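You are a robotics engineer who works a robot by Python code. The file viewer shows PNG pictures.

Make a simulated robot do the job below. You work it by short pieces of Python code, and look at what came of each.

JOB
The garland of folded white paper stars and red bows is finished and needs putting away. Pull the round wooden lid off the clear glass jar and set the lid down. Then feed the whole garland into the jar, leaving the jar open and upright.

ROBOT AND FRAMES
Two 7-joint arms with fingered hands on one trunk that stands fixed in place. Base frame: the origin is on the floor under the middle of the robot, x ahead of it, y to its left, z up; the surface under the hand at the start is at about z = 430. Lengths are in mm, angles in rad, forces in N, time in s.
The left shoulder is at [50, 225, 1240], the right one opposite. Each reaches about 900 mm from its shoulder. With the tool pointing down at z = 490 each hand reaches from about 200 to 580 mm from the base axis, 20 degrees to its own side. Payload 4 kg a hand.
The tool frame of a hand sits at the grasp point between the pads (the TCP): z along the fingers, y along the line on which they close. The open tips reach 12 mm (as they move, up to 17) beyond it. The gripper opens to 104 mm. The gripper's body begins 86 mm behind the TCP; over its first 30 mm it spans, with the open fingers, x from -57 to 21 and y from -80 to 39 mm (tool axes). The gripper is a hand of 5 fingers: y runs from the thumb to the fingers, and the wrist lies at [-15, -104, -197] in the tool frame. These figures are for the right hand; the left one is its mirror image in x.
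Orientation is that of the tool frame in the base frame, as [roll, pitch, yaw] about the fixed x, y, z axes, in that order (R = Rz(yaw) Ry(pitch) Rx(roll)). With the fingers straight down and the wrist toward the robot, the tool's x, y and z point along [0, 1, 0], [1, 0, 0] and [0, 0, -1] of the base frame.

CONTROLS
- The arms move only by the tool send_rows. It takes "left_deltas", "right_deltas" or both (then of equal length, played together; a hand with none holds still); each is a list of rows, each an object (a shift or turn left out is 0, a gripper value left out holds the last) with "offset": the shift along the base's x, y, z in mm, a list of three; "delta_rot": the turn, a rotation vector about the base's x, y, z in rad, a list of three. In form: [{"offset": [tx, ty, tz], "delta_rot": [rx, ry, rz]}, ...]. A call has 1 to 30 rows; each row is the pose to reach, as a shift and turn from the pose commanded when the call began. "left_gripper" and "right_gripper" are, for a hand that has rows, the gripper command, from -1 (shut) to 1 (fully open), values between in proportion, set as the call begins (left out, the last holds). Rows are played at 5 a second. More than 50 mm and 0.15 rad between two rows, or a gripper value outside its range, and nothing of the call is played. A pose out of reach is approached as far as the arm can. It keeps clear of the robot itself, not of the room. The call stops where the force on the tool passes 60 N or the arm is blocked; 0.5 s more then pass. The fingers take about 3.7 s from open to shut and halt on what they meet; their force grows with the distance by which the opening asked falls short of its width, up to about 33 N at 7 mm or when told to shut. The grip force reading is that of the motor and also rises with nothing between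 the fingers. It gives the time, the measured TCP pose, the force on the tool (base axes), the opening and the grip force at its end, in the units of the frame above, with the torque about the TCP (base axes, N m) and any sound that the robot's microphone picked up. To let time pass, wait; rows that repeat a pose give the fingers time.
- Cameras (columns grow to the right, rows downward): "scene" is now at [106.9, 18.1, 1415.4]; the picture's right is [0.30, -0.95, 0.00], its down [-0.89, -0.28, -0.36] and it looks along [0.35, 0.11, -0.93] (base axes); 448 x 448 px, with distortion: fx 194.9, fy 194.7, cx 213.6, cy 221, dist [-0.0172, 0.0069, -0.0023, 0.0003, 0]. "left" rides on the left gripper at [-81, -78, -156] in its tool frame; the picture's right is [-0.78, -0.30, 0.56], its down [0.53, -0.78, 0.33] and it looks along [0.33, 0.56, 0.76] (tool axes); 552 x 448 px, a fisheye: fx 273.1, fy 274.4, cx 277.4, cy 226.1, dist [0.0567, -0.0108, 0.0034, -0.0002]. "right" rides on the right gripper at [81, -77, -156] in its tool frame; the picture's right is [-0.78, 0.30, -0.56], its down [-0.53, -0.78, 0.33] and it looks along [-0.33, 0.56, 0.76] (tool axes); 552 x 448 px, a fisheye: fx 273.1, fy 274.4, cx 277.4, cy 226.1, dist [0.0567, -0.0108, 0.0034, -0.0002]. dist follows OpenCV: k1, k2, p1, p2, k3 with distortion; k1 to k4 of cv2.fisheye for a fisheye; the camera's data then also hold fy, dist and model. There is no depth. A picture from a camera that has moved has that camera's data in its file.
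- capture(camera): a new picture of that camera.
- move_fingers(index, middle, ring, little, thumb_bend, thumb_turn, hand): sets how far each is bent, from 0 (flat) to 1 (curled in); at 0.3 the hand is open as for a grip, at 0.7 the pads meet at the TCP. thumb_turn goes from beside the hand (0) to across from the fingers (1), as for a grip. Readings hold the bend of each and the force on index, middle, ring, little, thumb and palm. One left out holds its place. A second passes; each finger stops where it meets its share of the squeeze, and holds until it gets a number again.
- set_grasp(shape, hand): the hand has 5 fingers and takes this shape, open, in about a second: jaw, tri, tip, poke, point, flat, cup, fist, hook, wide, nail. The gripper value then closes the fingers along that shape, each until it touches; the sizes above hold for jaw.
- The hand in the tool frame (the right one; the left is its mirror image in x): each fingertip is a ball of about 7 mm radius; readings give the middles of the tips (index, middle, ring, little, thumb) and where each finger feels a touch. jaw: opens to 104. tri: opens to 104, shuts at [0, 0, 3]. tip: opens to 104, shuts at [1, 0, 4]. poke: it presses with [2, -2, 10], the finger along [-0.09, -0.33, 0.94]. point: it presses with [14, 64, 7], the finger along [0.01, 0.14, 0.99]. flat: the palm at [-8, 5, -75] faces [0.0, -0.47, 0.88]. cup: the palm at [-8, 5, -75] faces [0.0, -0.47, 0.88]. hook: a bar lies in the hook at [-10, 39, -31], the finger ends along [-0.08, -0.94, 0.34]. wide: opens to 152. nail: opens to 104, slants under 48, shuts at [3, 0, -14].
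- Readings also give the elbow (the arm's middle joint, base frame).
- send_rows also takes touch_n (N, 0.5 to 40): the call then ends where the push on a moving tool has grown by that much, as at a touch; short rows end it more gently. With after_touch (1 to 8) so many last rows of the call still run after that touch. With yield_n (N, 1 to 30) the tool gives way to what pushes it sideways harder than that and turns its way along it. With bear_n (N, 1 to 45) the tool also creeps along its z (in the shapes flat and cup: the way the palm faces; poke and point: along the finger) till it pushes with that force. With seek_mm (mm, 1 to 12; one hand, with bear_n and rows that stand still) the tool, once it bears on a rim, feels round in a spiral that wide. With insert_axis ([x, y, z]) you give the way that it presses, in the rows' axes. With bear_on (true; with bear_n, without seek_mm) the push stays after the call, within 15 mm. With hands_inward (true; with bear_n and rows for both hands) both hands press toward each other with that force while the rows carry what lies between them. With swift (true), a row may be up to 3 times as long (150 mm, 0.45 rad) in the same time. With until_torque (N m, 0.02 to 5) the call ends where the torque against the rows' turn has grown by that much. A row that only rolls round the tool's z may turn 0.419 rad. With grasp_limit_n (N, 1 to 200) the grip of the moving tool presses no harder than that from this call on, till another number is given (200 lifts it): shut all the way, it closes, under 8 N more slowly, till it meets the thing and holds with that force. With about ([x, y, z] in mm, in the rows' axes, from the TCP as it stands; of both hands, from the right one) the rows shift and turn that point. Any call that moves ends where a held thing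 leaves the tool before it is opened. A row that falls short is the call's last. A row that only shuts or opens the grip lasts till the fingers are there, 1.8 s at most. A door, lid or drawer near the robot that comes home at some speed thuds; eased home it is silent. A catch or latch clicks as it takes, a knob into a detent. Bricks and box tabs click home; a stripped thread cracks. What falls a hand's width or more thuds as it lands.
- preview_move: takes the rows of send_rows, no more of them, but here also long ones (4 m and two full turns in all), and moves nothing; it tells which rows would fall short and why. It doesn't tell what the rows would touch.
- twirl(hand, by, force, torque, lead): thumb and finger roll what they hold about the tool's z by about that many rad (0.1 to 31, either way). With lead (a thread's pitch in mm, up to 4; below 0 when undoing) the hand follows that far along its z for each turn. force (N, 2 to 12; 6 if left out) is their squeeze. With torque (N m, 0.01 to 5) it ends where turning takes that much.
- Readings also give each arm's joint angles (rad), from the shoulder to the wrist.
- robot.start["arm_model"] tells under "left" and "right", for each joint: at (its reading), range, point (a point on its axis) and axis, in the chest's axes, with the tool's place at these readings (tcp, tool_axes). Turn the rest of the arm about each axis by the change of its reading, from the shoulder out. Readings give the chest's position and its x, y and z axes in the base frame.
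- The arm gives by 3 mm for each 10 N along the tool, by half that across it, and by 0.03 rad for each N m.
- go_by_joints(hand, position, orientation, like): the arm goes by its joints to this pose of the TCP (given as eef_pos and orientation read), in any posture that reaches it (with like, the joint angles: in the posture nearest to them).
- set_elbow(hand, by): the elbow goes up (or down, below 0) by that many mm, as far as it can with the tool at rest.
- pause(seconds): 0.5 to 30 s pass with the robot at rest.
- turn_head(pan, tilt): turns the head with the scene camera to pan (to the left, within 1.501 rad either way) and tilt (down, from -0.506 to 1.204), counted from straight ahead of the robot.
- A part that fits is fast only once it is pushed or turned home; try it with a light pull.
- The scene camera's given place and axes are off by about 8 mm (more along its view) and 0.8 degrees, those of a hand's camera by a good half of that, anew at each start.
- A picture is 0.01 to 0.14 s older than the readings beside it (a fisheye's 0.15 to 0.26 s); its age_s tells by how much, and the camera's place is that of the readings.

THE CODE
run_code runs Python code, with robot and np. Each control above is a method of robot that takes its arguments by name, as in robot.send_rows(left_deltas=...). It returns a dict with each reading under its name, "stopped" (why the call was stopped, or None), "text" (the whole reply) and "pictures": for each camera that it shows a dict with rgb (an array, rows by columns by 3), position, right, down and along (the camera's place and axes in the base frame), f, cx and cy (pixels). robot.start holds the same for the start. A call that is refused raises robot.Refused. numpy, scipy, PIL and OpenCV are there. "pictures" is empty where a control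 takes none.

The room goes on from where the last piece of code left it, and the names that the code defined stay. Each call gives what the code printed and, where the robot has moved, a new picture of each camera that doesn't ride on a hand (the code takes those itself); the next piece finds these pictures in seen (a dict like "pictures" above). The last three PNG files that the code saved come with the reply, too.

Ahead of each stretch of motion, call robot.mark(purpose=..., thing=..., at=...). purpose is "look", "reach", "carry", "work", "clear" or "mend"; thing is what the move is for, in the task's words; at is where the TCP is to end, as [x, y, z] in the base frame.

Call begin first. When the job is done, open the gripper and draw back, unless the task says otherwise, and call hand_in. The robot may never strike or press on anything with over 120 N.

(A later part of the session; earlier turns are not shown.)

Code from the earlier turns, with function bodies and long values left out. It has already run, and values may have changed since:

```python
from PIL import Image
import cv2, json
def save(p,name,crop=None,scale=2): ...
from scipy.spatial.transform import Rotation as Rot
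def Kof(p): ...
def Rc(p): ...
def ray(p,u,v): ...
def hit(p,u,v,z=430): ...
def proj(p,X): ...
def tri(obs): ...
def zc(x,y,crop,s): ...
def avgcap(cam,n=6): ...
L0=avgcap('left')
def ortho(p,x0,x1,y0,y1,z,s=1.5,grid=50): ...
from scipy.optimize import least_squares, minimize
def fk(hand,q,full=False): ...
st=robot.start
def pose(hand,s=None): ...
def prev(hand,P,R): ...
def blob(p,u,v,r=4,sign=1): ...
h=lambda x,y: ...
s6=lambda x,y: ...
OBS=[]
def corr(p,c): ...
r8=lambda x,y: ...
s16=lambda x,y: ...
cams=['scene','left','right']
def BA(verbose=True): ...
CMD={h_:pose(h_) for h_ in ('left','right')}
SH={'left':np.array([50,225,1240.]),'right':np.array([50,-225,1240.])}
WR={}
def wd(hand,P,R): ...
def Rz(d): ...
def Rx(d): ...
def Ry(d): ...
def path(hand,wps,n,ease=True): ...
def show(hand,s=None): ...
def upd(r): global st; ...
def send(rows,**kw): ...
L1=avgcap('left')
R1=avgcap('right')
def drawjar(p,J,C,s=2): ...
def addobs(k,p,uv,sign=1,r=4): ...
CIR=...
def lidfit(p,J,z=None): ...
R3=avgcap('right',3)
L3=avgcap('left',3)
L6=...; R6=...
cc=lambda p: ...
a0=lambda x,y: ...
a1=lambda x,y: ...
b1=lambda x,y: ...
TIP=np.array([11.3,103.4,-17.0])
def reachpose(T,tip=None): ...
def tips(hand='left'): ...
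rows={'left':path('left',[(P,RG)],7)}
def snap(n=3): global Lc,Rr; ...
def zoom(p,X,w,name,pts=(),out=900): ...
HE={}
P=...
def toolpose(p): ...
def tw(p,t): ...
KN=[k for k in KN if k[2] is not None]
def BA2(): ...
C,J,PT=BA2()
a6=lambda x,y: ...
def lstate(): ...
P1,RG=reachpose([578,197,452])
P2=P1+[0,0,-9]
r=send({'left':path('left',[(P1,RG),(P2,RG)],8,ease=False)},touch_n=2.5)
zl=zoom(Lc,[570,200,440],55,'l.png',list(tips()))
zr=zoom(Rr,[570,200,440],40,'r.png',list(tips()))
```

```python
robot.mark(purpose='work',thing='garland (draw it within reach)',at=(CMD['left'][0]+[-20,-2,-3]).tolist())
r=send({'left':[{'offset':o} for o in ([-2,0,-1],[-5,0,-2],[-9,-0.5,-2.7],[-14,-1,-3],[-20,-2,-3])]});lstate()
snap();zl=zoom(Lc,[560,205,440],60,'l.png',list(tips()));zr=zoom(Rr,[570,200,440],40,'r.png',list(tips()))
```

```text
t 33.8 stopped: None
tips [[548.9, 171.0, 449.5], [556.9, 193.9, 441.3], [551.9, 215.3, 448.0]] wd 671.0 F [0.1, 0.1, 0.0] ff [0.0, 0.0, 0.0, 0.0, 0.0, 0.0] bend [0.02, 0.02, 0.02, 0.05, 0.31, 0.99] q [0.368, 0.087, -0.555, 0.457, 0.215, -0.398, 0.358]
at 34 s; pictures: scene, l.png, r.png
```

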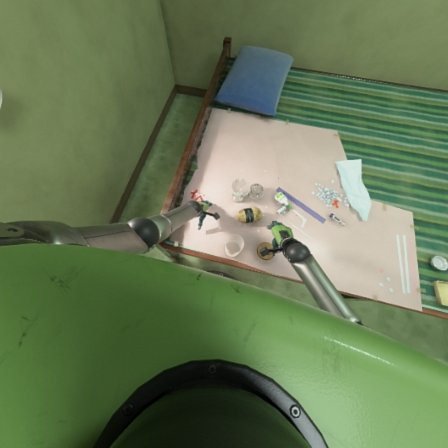

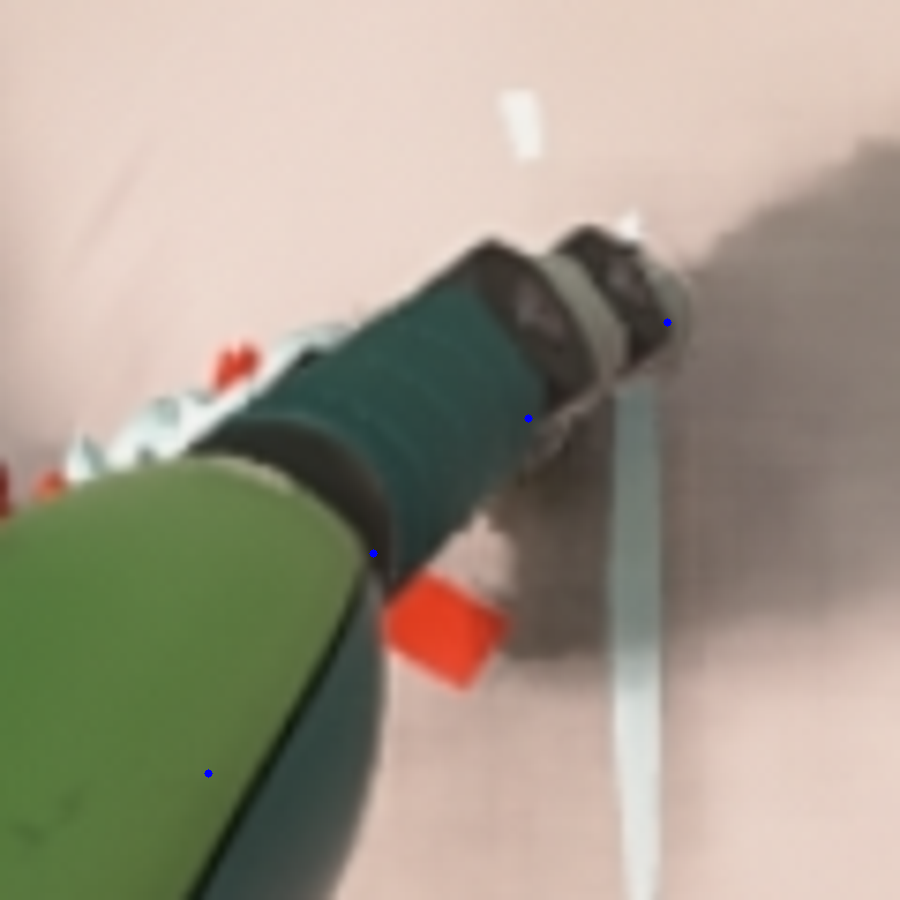

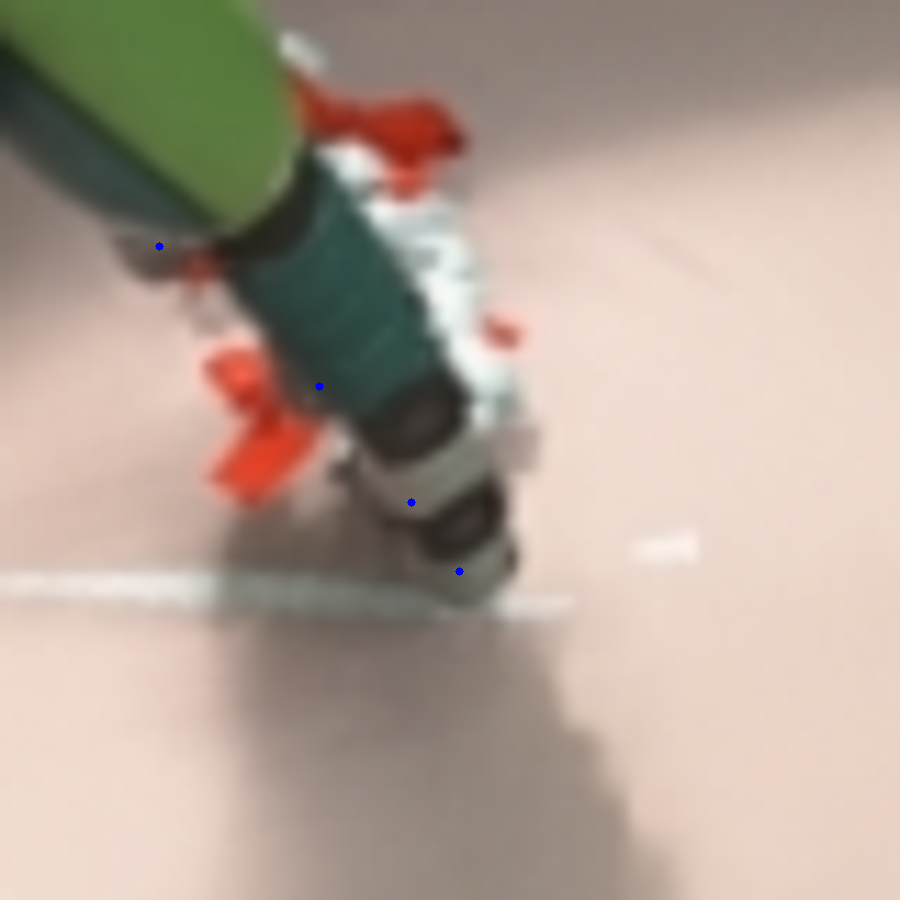

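```python
for n,a in (('pt',(340,470)),('s3',(492,400)),('s4',(445,310)),('shadow',(520,445)),('knot',(268,410))): print(n,hit(*zr(*a),435))
for n,a in (('s3',(310,350)),('s4',(170,420)),('tail',(490,650)),('edge',(550,445))): print(n,hit(*zl(*a),435))
save(Lc,'l.png');save(Rr,'r.png')
```

```text
pt [555.57 209.93 435.  ]
s3 [586.96 216.46 435.  ]
s4 [591.67 238.75 435.  ]
shadow [585.37 205.51 435.  ]
knot [552.27 226.17 435.  ]
s3 [592.66 220.86 435.  ]
s4 [600.94 245.52 435.  ]
tail [540.2 213.8 435. ]
edge [556.71 195.83 435.  ]
at 34 s; pictures: l.png, r.png
```

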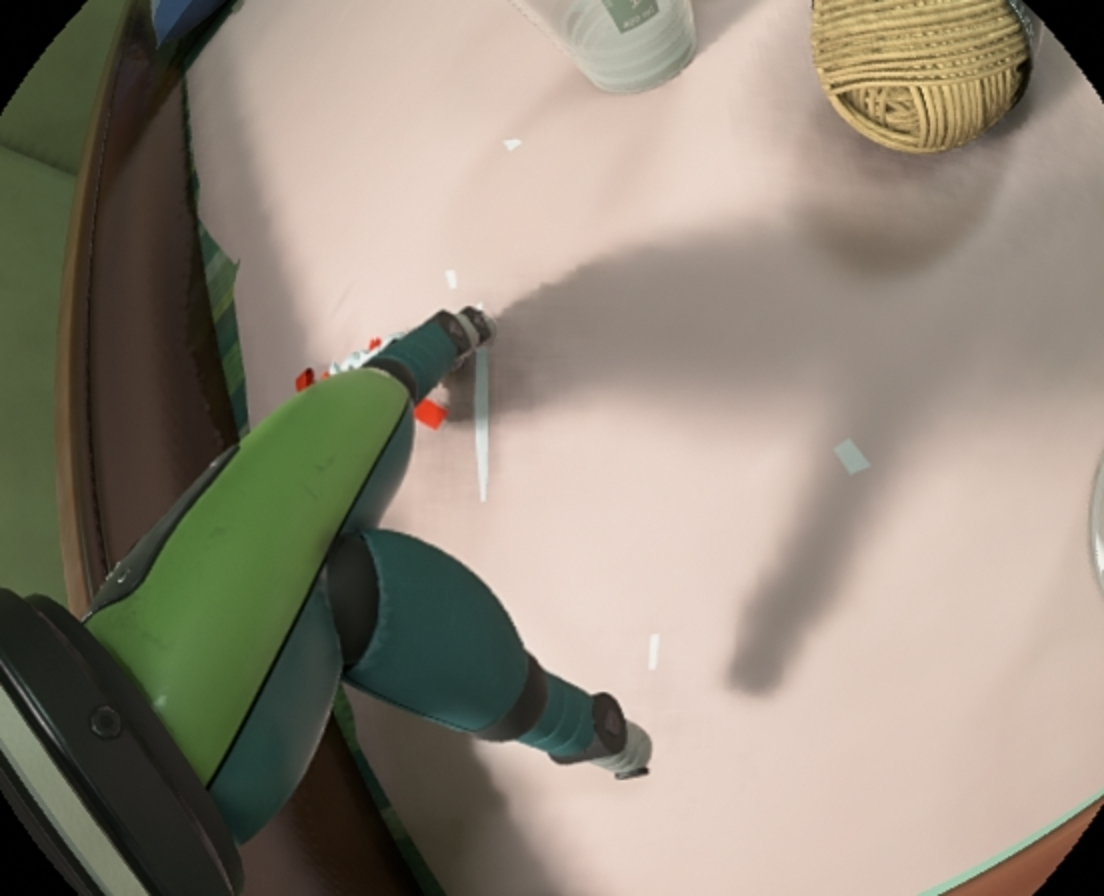

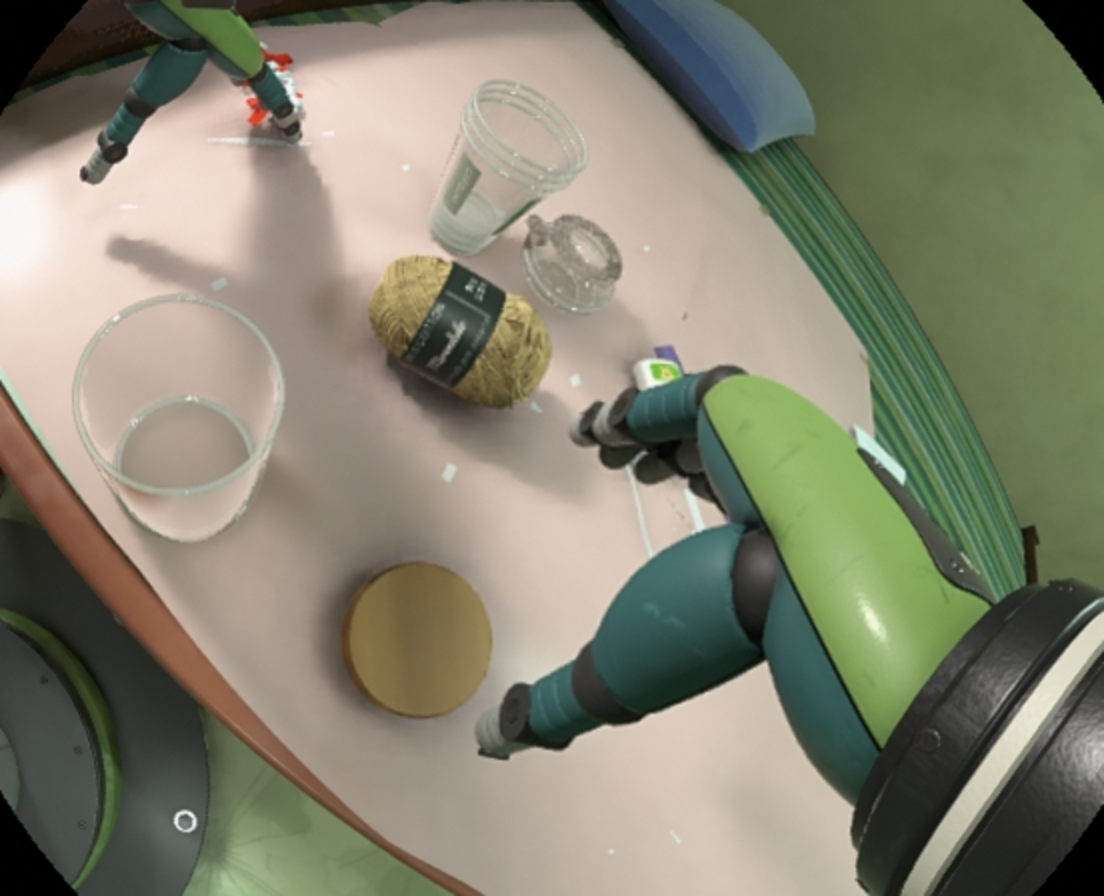

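```python
def tipto(T,R=None):
    R=CMD['left'][1] if R is None else R
    return np.array(T,float)-R@TIP,R
robot.mark(purpose='reach',thing='garland',at=tipto([567,209,452])[0].tolist())
r=send({'left':path('left',[tipto([558,194,451]),tipto([563,203,454]),tipto([567,209,452])],6)});lstate()
snap();zl=zoom(Lc,[560,205,440],60,'l.png',list(tips())+[tips()[1]*[1,1,0]+[0,0,435]]);zr=zoom(Rr,[570,200,440],40,'r.png',list(tips())+[tips()[1]*[1,1,0]+[0,0,435]])
```

```text
t 35.5 stopped: None
tips [[556.7, 185.7, 458.5], [564.7, 208.6, 450.3], [559.7, 230.0, 457.0]] wd 667.2 F [-0.1, 0.8, 0.4] ff [0.0, 0.0, 0.1, 0.1, 0.1, 0.0] bend [0.02, 0.02, 0.02, 0.05, 0.31, 0.99] q [0.361, 0.122, -0.553, 0.513, 0.265, -0.435, 0.314]
at 36 s; pictures: scene, l.png, r.png
```

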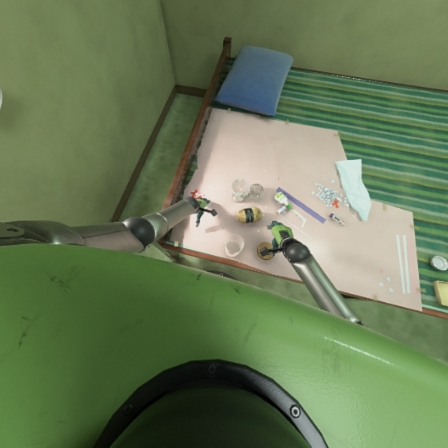

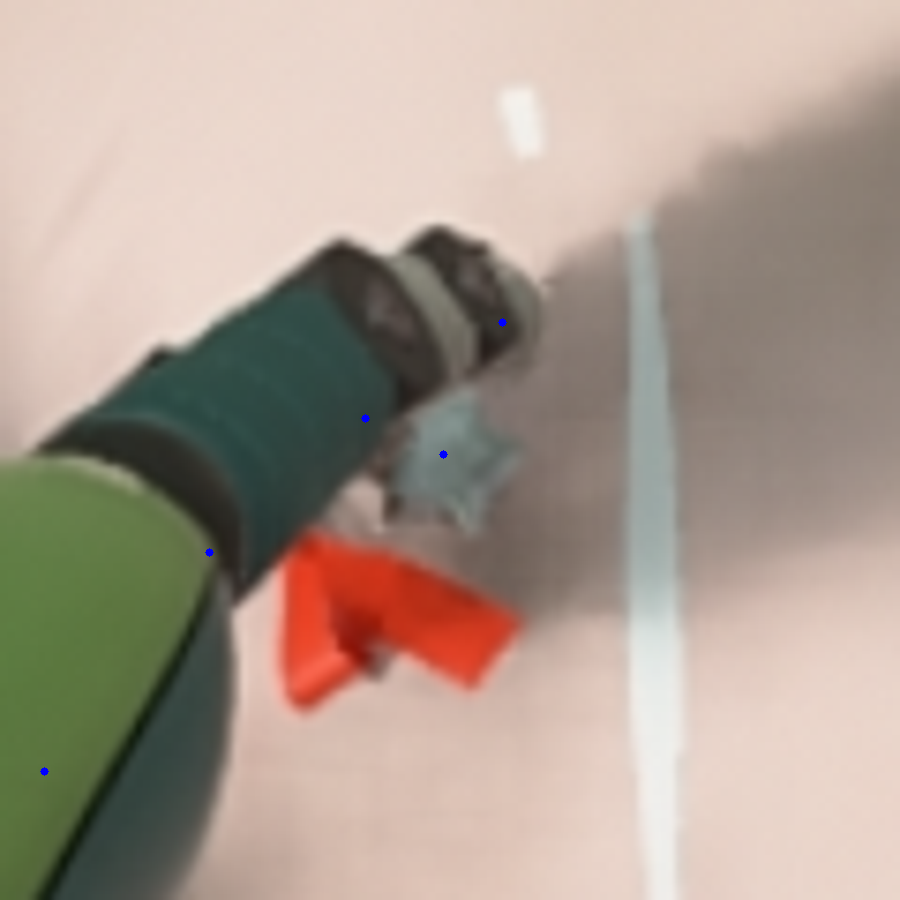

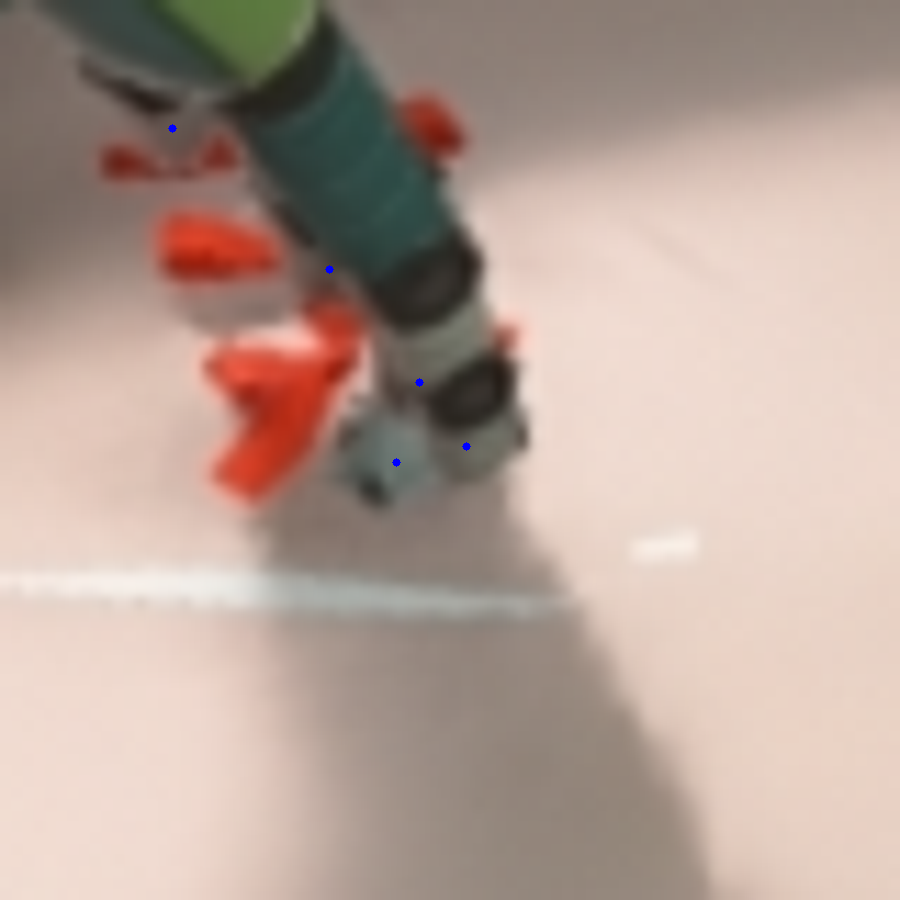

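```python
robot.mark(purpose='work',thing='garland (draw it within reach)',at=(CMD['left'][0]+[-24,-6,-7]).tolist())
r=send({'left':[{'offset':[0.5,0.2,-z]} for z in (2,4,5.5,7,8.5,10)]},touch_n=2.5);lstate()
ff=st['left_finger forces'][1]
if ff>0.5:
    dz=-1.0 if ff<3 else 0
    r=send({'left':[{'offset':[-a,-a*0.25,dz]} for a in (1,4,9,16,24)]});lstate()
snap();zl=zoom(Lc,[555,205,440],70,'l.png',list(tips())+[tips()[1]*[1,1,0]+[0,0,435]]);zr=zoom(Rr,[560,210,440],40,'r.png',list(tips())+[tips()[1]*[1,1,0]+[0,0,435]])
```

```text
t 37.0 stopped: stopped in row 5 (left hand): the force on the tool changed by as much as was asked; the commanded pose now lies on the row's line, as far along as the tool got
tips [[559.1, 185.7, 453.8], [567.3, 209.2, 445.3], [562.2, 230.0, 452.2]] wd 672.5 F [0.4, -0.6, 3.4] ff [0.0, 2.9, 0.0, 0.1, 0.0, 0.0] bend [0.02, 0.02, 0.02, 0.05, 0.31, 0.99] q [0.38, 0.11, -0.553, 0.457, 0.274, -0.394, 0.298]
touch [None, [567.0, 209.1, 440.0], None, None, None]
t 38.5 stopped: None
tips [[533.5, 180.2, 452.2], [540.3, 203.6, 443.8], [536.5, 224.5, 450.7]] wd 660.4 F [-0.5, 0.5, 0.0] ff [0.0, 0.0, 0.0, 0.1, 0.0, 0.0] bend [0.02, 0.03, 0.02, 0.05, 0.31, 0.99] q [0.281, 0.138, -0.541, 0.62, 0.185, -0.459, 0.384]
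at 38 s; pictures: scene, l.png, r.png
```

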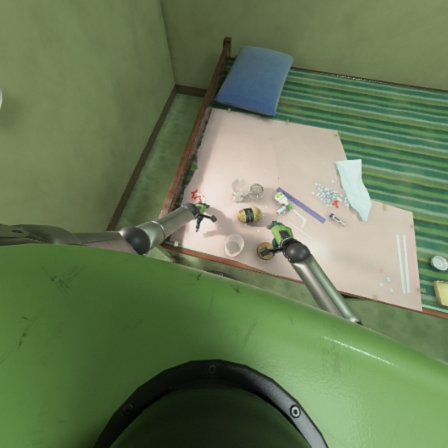

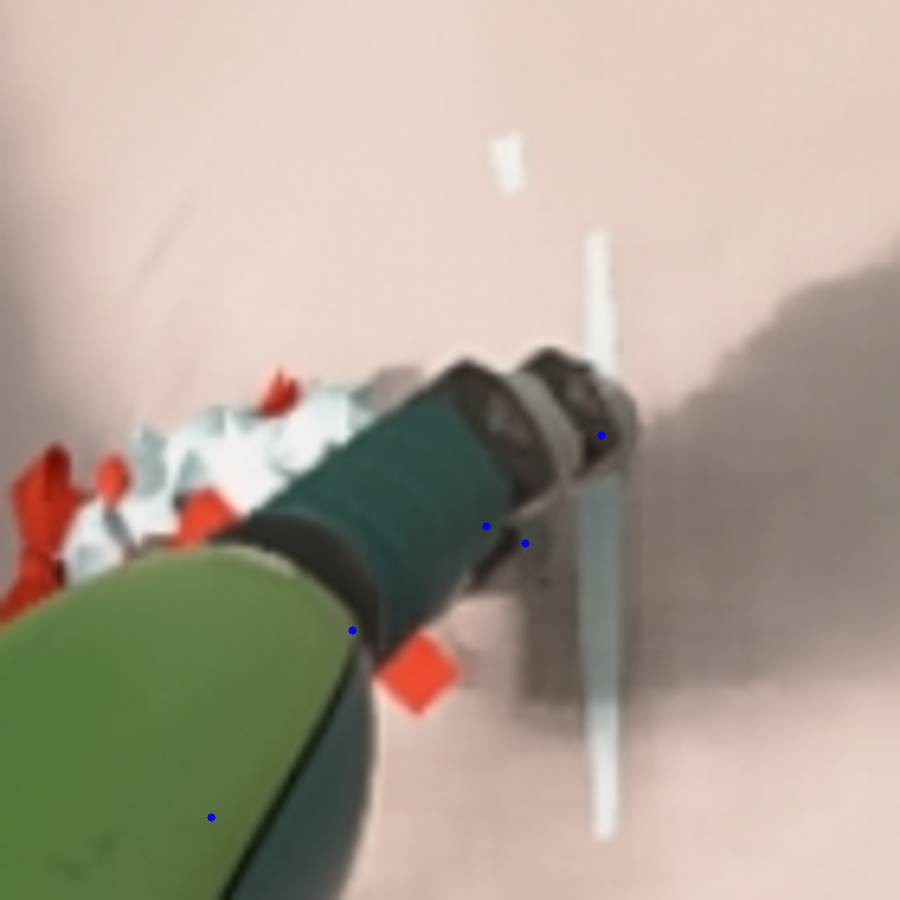

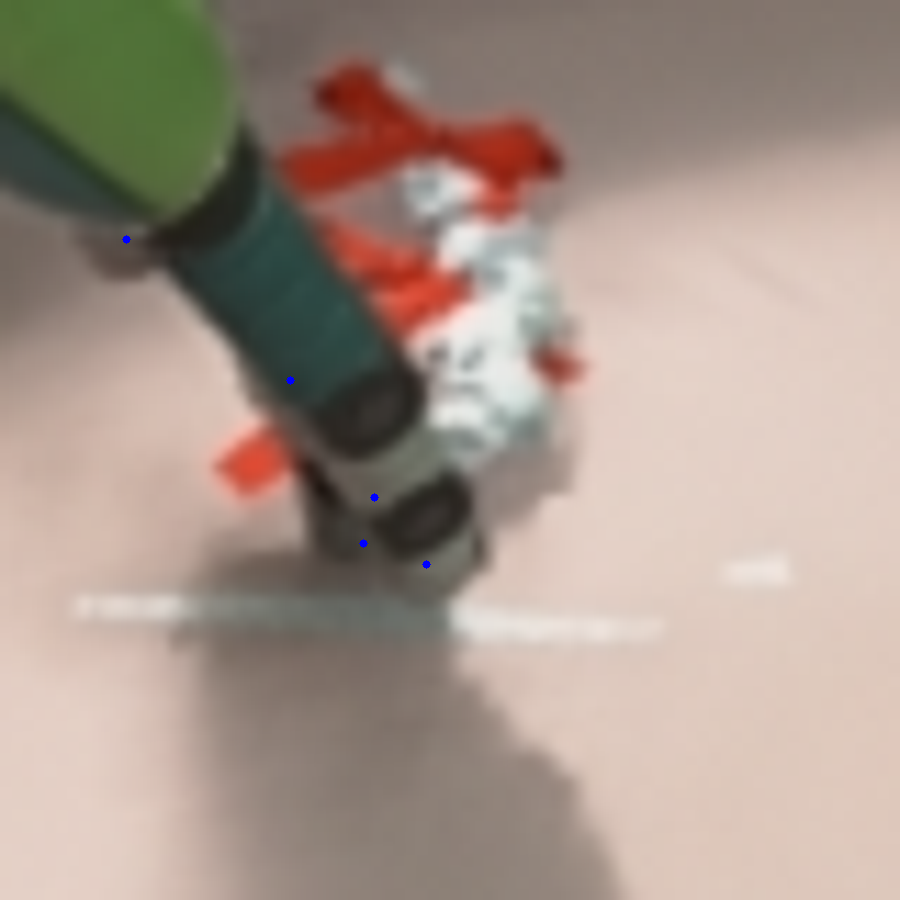

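```python
snap(10)
def gam(p,g=0.55):
    q=dict(p);q['rgb']=(255*(p['rgb']/255.)**g).astype(np.uint8);return q
zl=zoom(gam(Lc),[550,208,438],35,'l.png',list(tips())+[tips()[1]*[1,1,0]+[0,0,435]]);zr=zoom(gam(Rr),[555,210,440],22,'r.png',list(tips())+[tips()[1]*[1,1,0]+[0,0,435]])
Image.fromarray(np.hstack([ortho(cc(L0),500,640,170,330,435,3,20),ortho(cc(Lc),500,640,170,330,435,3,20),ortho(cc(Rr),500,640,170,330,435,3,20)])).save('s.png')
```

```text
at 38 s; pictures: l.png, r.png, s.png
```

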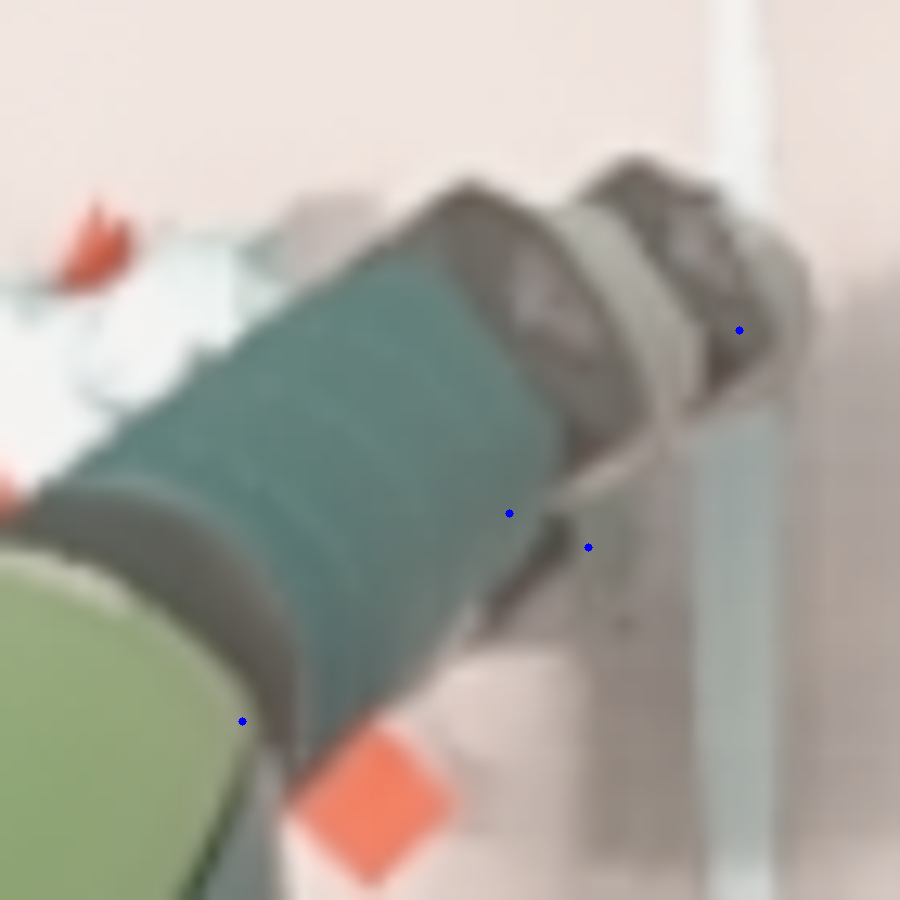

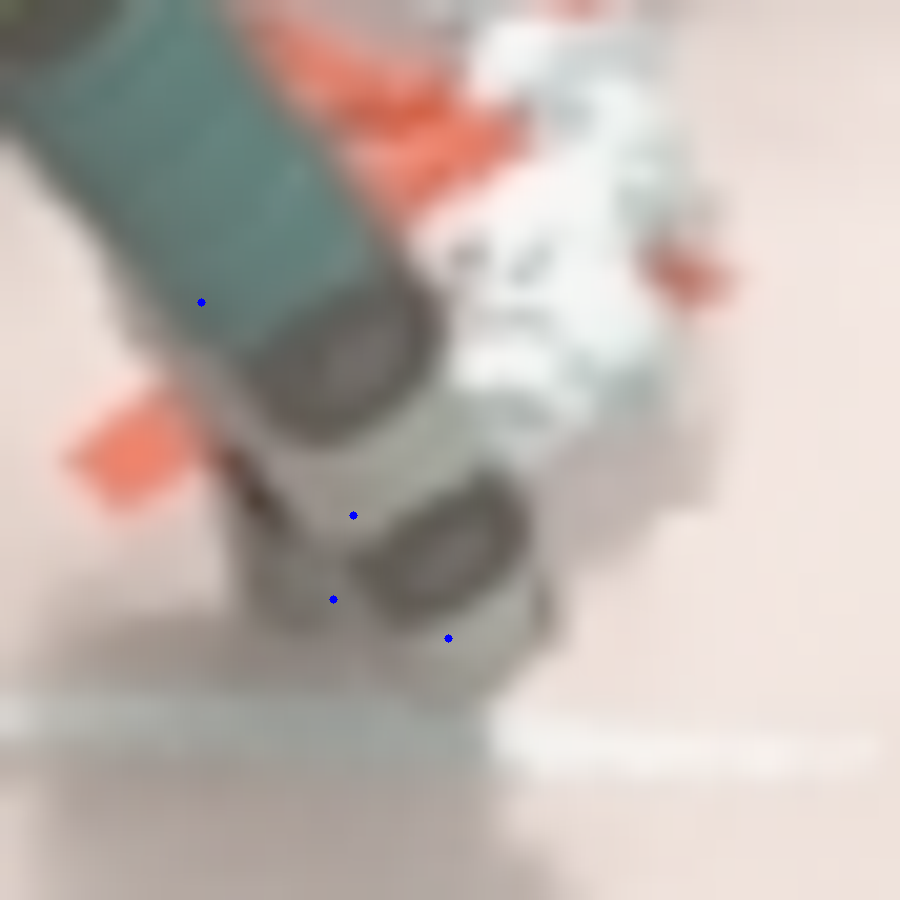

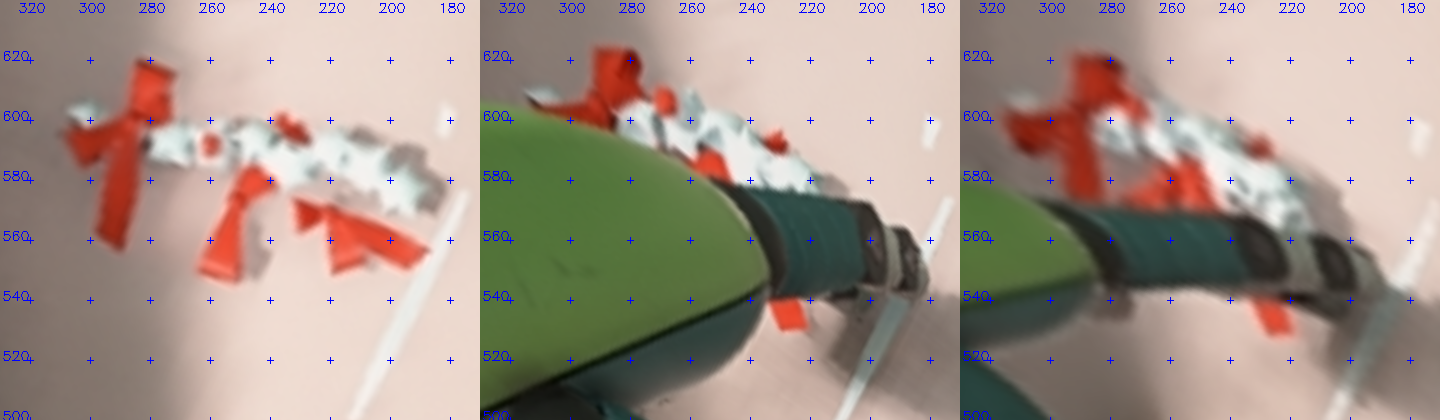

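```python
def straddle(M,G,tm=None,tg=None):
    tm=np.array(st['left_fingertips'][1]) if tm is None else tm;tg=np.array(st['left_fingertips'][2]) if tg is None else tg
    M=np.array(M,float);G=np.array(G,float);mid=(M+G)/2;t=(tm+tg)/2
    d=mid-SH['left'];v=t-WR['left'];u=lambda a:a/np.linalg.norm(a)
    R=Rot.align_vectors([u(G-M),u(d)],[u(tg-tm),u(v)],weights=[1e4,1])[0].as_matrix()
    return mid-R@t,R
P,RG2=straddle([563,205,441.5],[553,223,442.5]);print(P,wd('left',P,RG2),np.degrees(Rot.from_matrix(RG2@CMD['left'][1].T).as_rotvec()),np.array([P+RG2@t for t in st['left_fingertips']]))
robot.mark(purpose='reach',thing='garland',at=(P+[0,0,20]).tolist())
r=send({'left':path('left',[(CMD['left'][0]+[2,0,14],CMD['left'][1]),(P+[0,0,20],RG2)],8)});lstate()
snap(5);zl=zoom(gam(Lc,.8),[555,210,438],60,'l.png',list(tips())+[tips()[1]*[1,1,0]+[0,0,435]]);zr=zoom(gam(Rr,.8),[560,210,440],40,'r.png',list(tips())+[tips()[1]*[1,1,0]+[0,0,435]])
```

```text
[469.65 164.76 461.9 ] 675.2354347108825 [-16.48   1.23  19.68] [[564.5  183.27 456.34]
 [563.41 204.27 441.46]
 [552.59 223.73 442.54]
 [527.26 239.56 453.93]
 [413.11 150.57 477.9 ]]
t 40.6 stopped: None
tips [[562.7, 184.6, 477.0], [562.5, 205.9, 463.4], [550.6, 225.0, 463.3]] wd 656.7 F [0.7, 0.0, -0.6] ff [0.0, 0.1, 0.0, 0.0, 0.1, 0.0] bend [0.02, 0.02, 0.02, 0.05, 0.31, 0.99] q [0.29, 0.129, -0.4, 0.648, 0.483, -0.482, 0.412]
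at 41 s; pictures: scene, l.png, r.png
```

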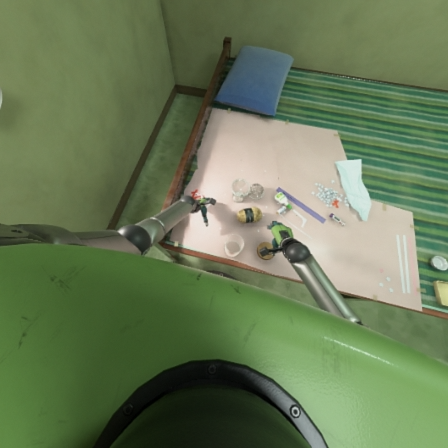

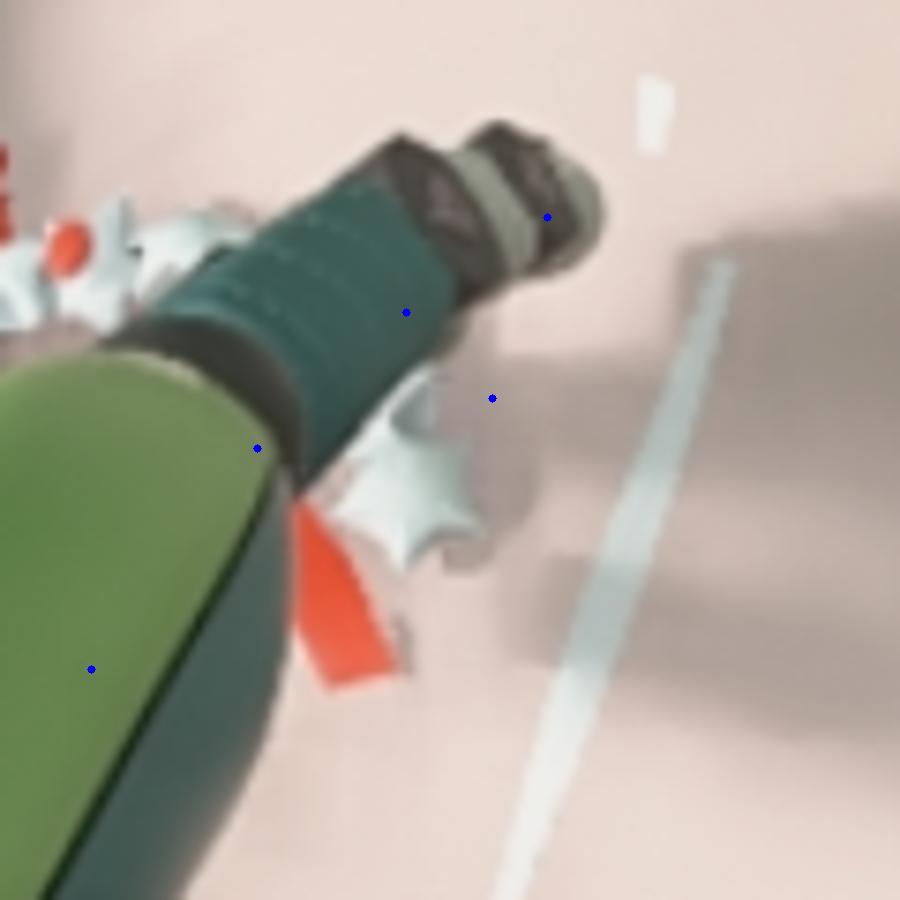

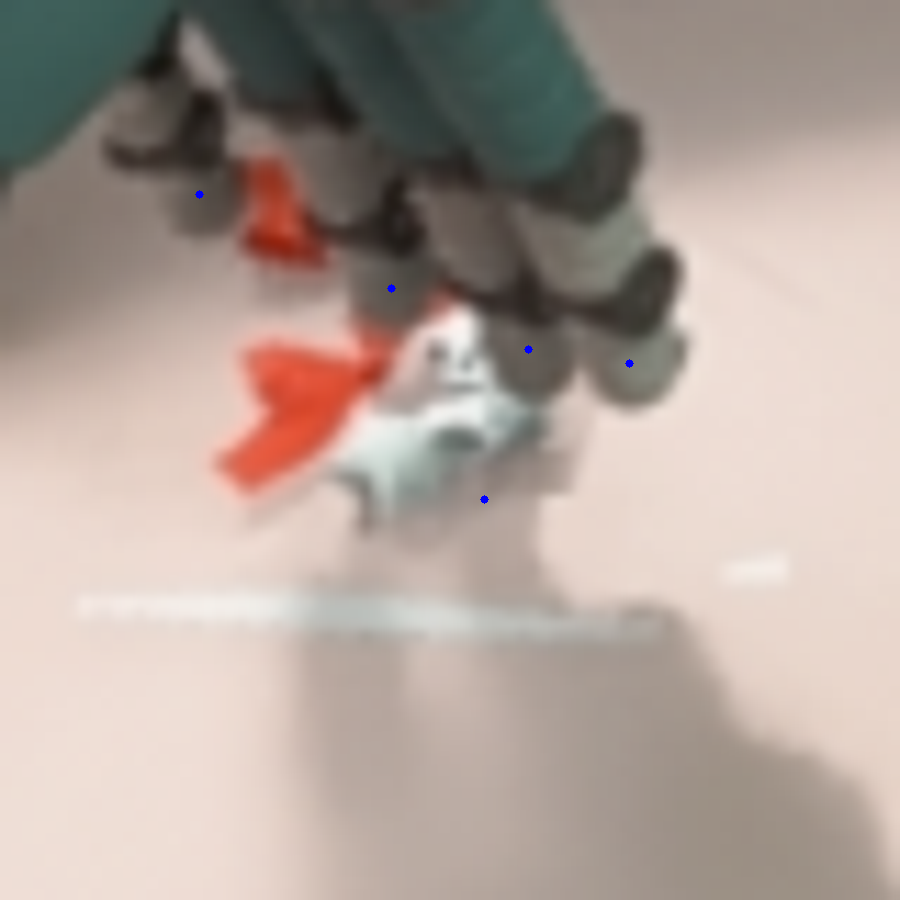

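```python
print(tri([zl(405,485),zr(398,465)]),hit(*zl(405,485),436),hit(*zr(398,465),436))
print(tri([zl(412,408),zr(458,438)]),hit(*zl(395,400),436),hit(*zr(458,425),436),hit(*zr(520,405),436),hit(*zr(470,350),436),hit(*zl(190,255),436))
print(tri([zl(405,570),zr(335,470)]),tri([zl(480,527),zr(382,520)]))
Image.fromarray(np.hstack([ortho(cc(Lc),520,620,180,290,436,6,10),ortho(cc(Rr),520,620,180,290,436,6,10)])).save('s.png')
```

```text
(array([554.37, 218.34, 434.19]), [0.4501817856032189, 0.45018178560317695]) [553.25 217.88 436.  ] [553.35 216.37 436.  ]
(array([561.36, 214.37, 440.49]), [0.22120829400335035, 0.22120829400334482]) [564.73 218.31 436.  ] [566.92 221.49 436.  ] [578.77 222.52 436.  ] [578.24 237.15 436.  ] [592.38 246.26 436.  ]
(array([542.58, 218.15, 436.92]), [0.6048159339292872, 0.6048159339293934]) (array([547.33, 209.74, 432.39]), [0.21480356383426075, 0.21480356383424976])
at 41 s; pictures: s.png
```

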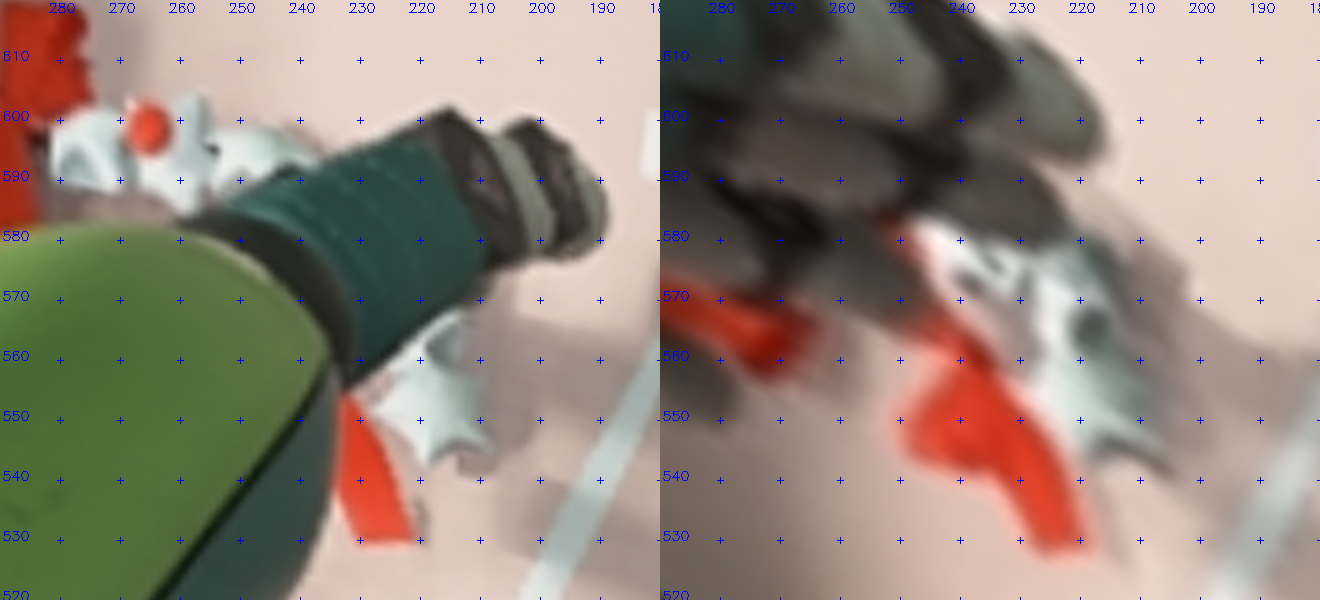

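```python
P,RG2=straddle([567,208,441],[557,228,441]);print(P,wd('left',P,RG2))
robot.mark(purpose='reach',thing='garland',at=P.tolist())
r=send({'left':path('left',[(P+[0,0,10],RG2),(P+[-1,0,-3],RG2)],9,ease=False)},touch_n=3);lstate()
def look(X=None,w=60):
    global zl,zr
    X=tips()[1]*[1,1,0]+[0,10,438] if X is None else X
    snap(4);zl=zoom(gam(Lc,.75),X,w,'l.png',list(tips()));zr=zoom(gam(Rr,.75),X,int(w*.7),'r.png',list(tips()))
look()
```

```text
[468.54 176.65 457.37] 679.2998510840403
t 43.1 stopped: stopped in row 9 (left hand): the force on the tool changed by as much as was asked; the commanded pose now lies on the row's line, as far along as the tool got
tips [[563.3, 187.2, 457.6], [565.1, 209.0, 444.3], [553.3, 229.8, 443.3]] wd 675.2 F [-0.7, 0.1, 1.7] ff [0.0, 0.7, 1.7, 0.1, 0.0, 0.0] bend [0.02, 0.02, 0.01, 0.05, 0.31, 0.99] q [0.398, 0.099, -0.445, 0.372, 0.778, -0.344, 0.044]
touch [None, [561.5, 213.8, 439.5], [553.6, 227.2, 440.2], None, None]
at 44 s; pictures: scene, l.png, r.png
```

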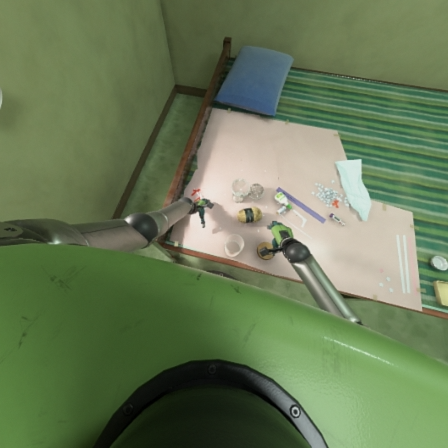

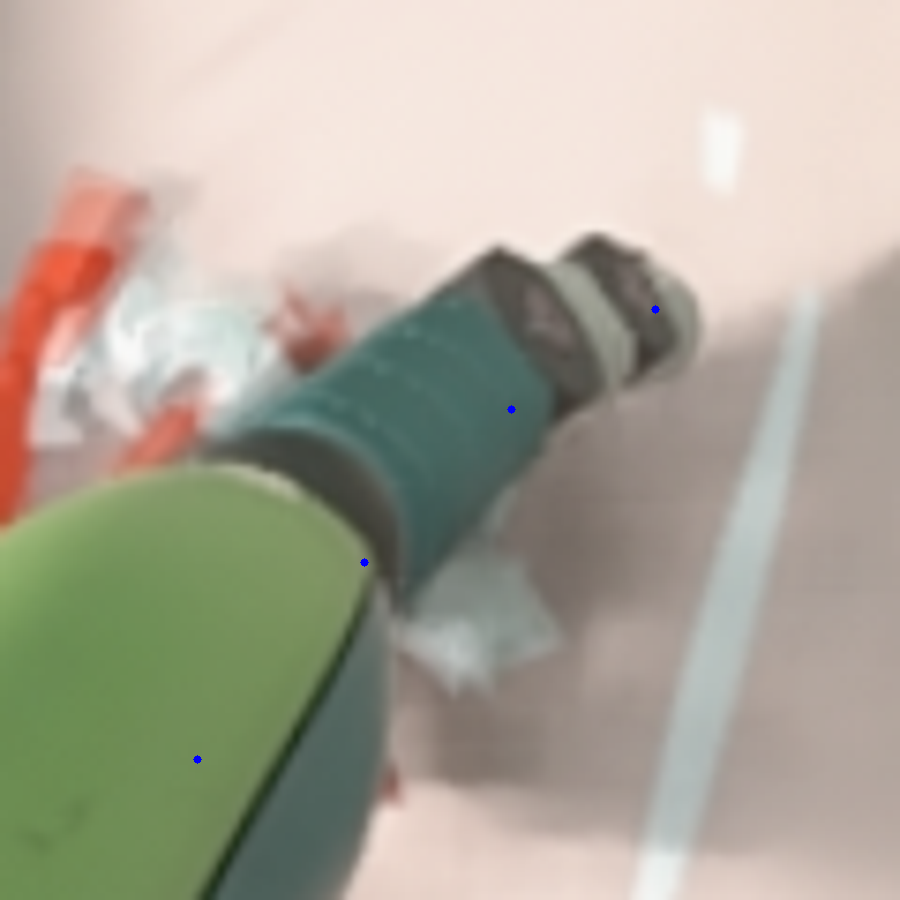

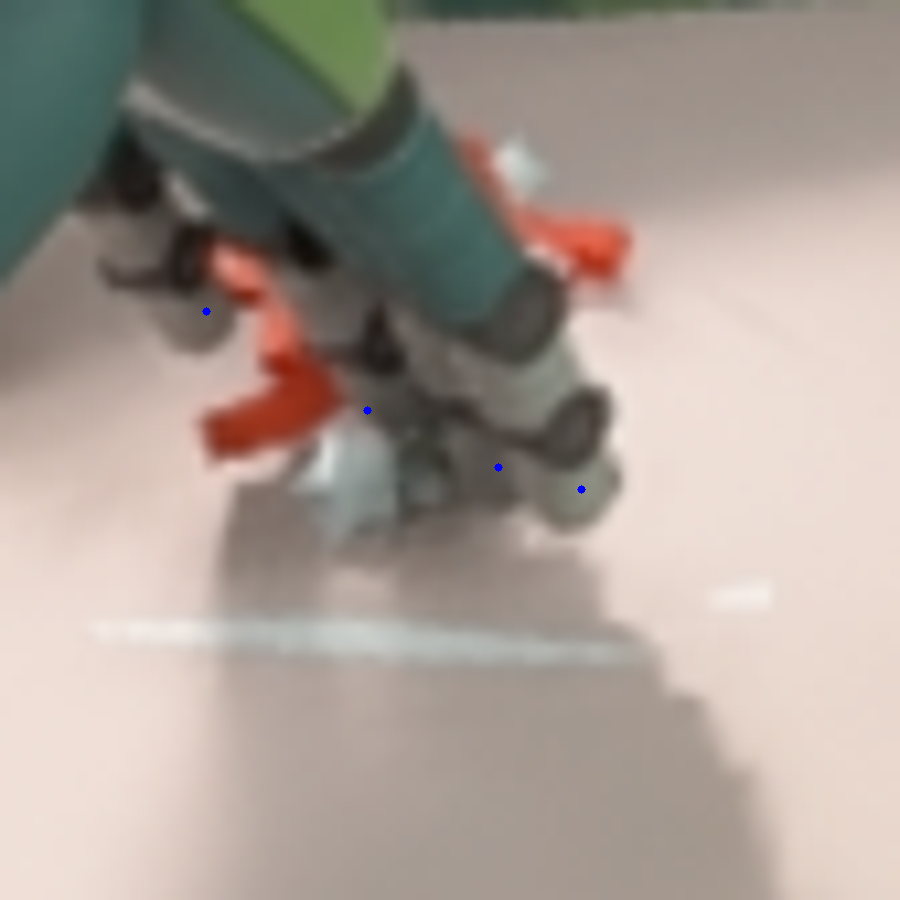

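```python
robot.mark(purpose='work',thing='garland (draw it within reach)',at=(CMD['left'][0]+[-30,0,-4]).tolist())
r=send({'left':[{'offset':o} for o in ([-0.5,0,-2],[-2,0,-3],[-6,0,-3.5],[-12,0,-3.7],[-20,0,-3.7],[-30,0,-3.7])]});lstate()
robot.capture(camera='left');look(w=70)
```

```text
t 45.3 stopped: None
tips [[532.7, 189.4, 454.9], [534.1, 212.1, 440.7], [526.9, 231.0, 445.0]] wd 661.8 F [-0.1, 0.0, 2.2] ff [0.1, 0.9, 2.8, 0.0, 0.1, 0.0] bend [0.02, 0.03, 0.0, 0.05, 0.31, 0.99] q [0.26, 0.15, -0.442, 0.595, 0.62, -0.389, 0.22]
touch [None, [530.8, 218.8, 442.7], [527.5, 226.6, 440.7], None, None]
at 46 s; pictures: scene, l.png, r.png
```

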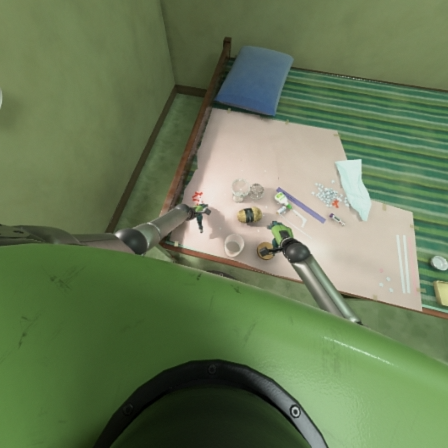

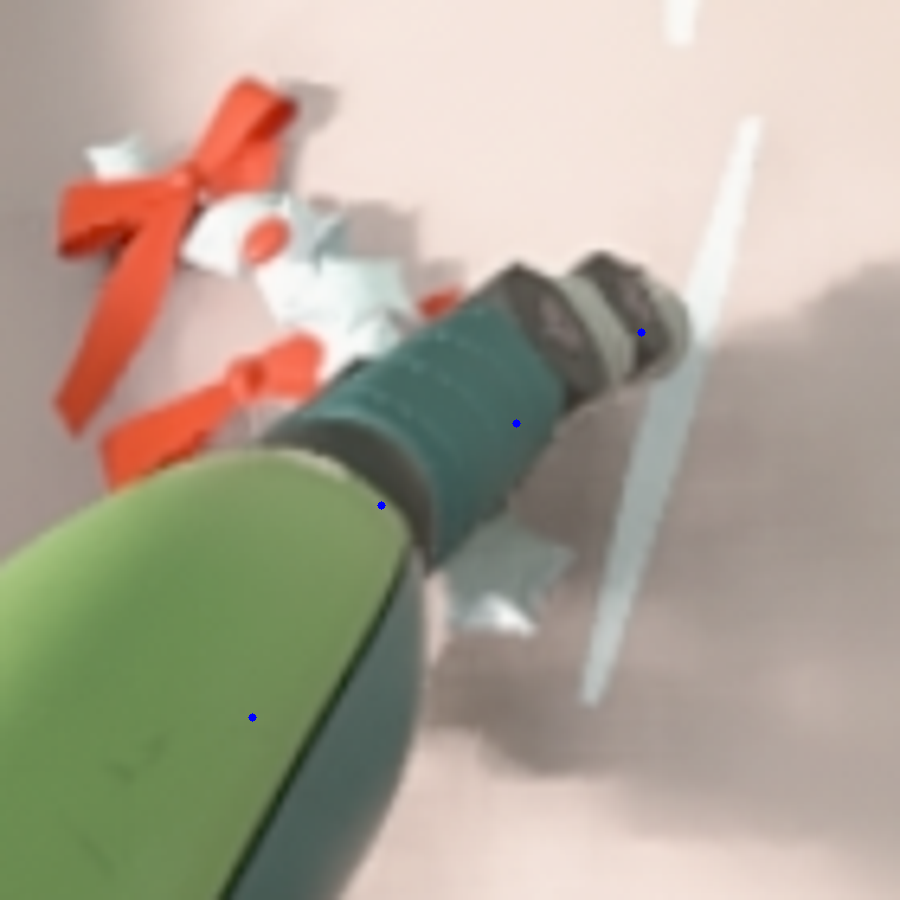

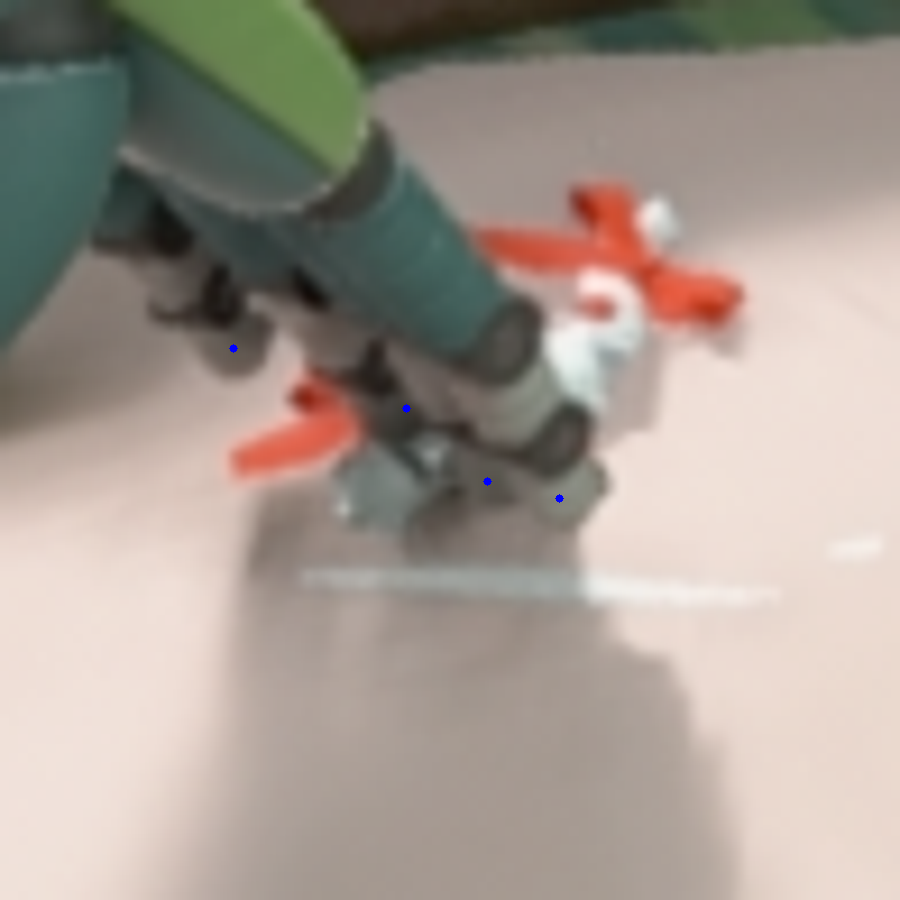

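```python
P0,Rg=CMD['left']
rows={'left':path('left',[(P0+[-40,-10,-0.7],Rg),(P0+[-85,-36,-0.7],Rg),(P0+[-128,-68,-0.7],Rg)],14)}
t=robot.preview_move(left_deltas=rows['left'])['text'];print(t)
if t.startswith('every'):
    robot.mark(purpose='work',thing='garland (draw it within reach)',at=(P0+[-128,-68,-0.7]).tolist())
    r=send(rows);lstate()
    robot.capture(camera='left');look(w=90)
```

```text
every row is in reach
left fingertips at the last pose, as now bent (base frame): [[405.0, 120.0, 453.0], [409.0, 141.0, 441.0], [391.0, 163.0, 437.0], [372.0, 178.0, 451.0], [251.0, 99.0, 473.0]]
t 49.0 stopped: None
tips [[406.6, 120.1, 456.6], [410.4, 146.4, 444.3], [395.4, 163.2, 442.1]] wd 610.0 F [1.1, 0.1, 4.9] ff [0.0, 1.4, 4.0, 0.1, 0.0, 0.0] bend [0.02, 0.01, 0.03, 0.05, 0.31, 0.99] q [-0.141, 0.063, -0.304, 1.033, 0.126, -0.443, 0.508]
touch [None, [408.9, 149.6, 441.6], [403.0, 160.6, 439.4], None, None]
at 51 s; pictures: scene, l.png, r.png
```

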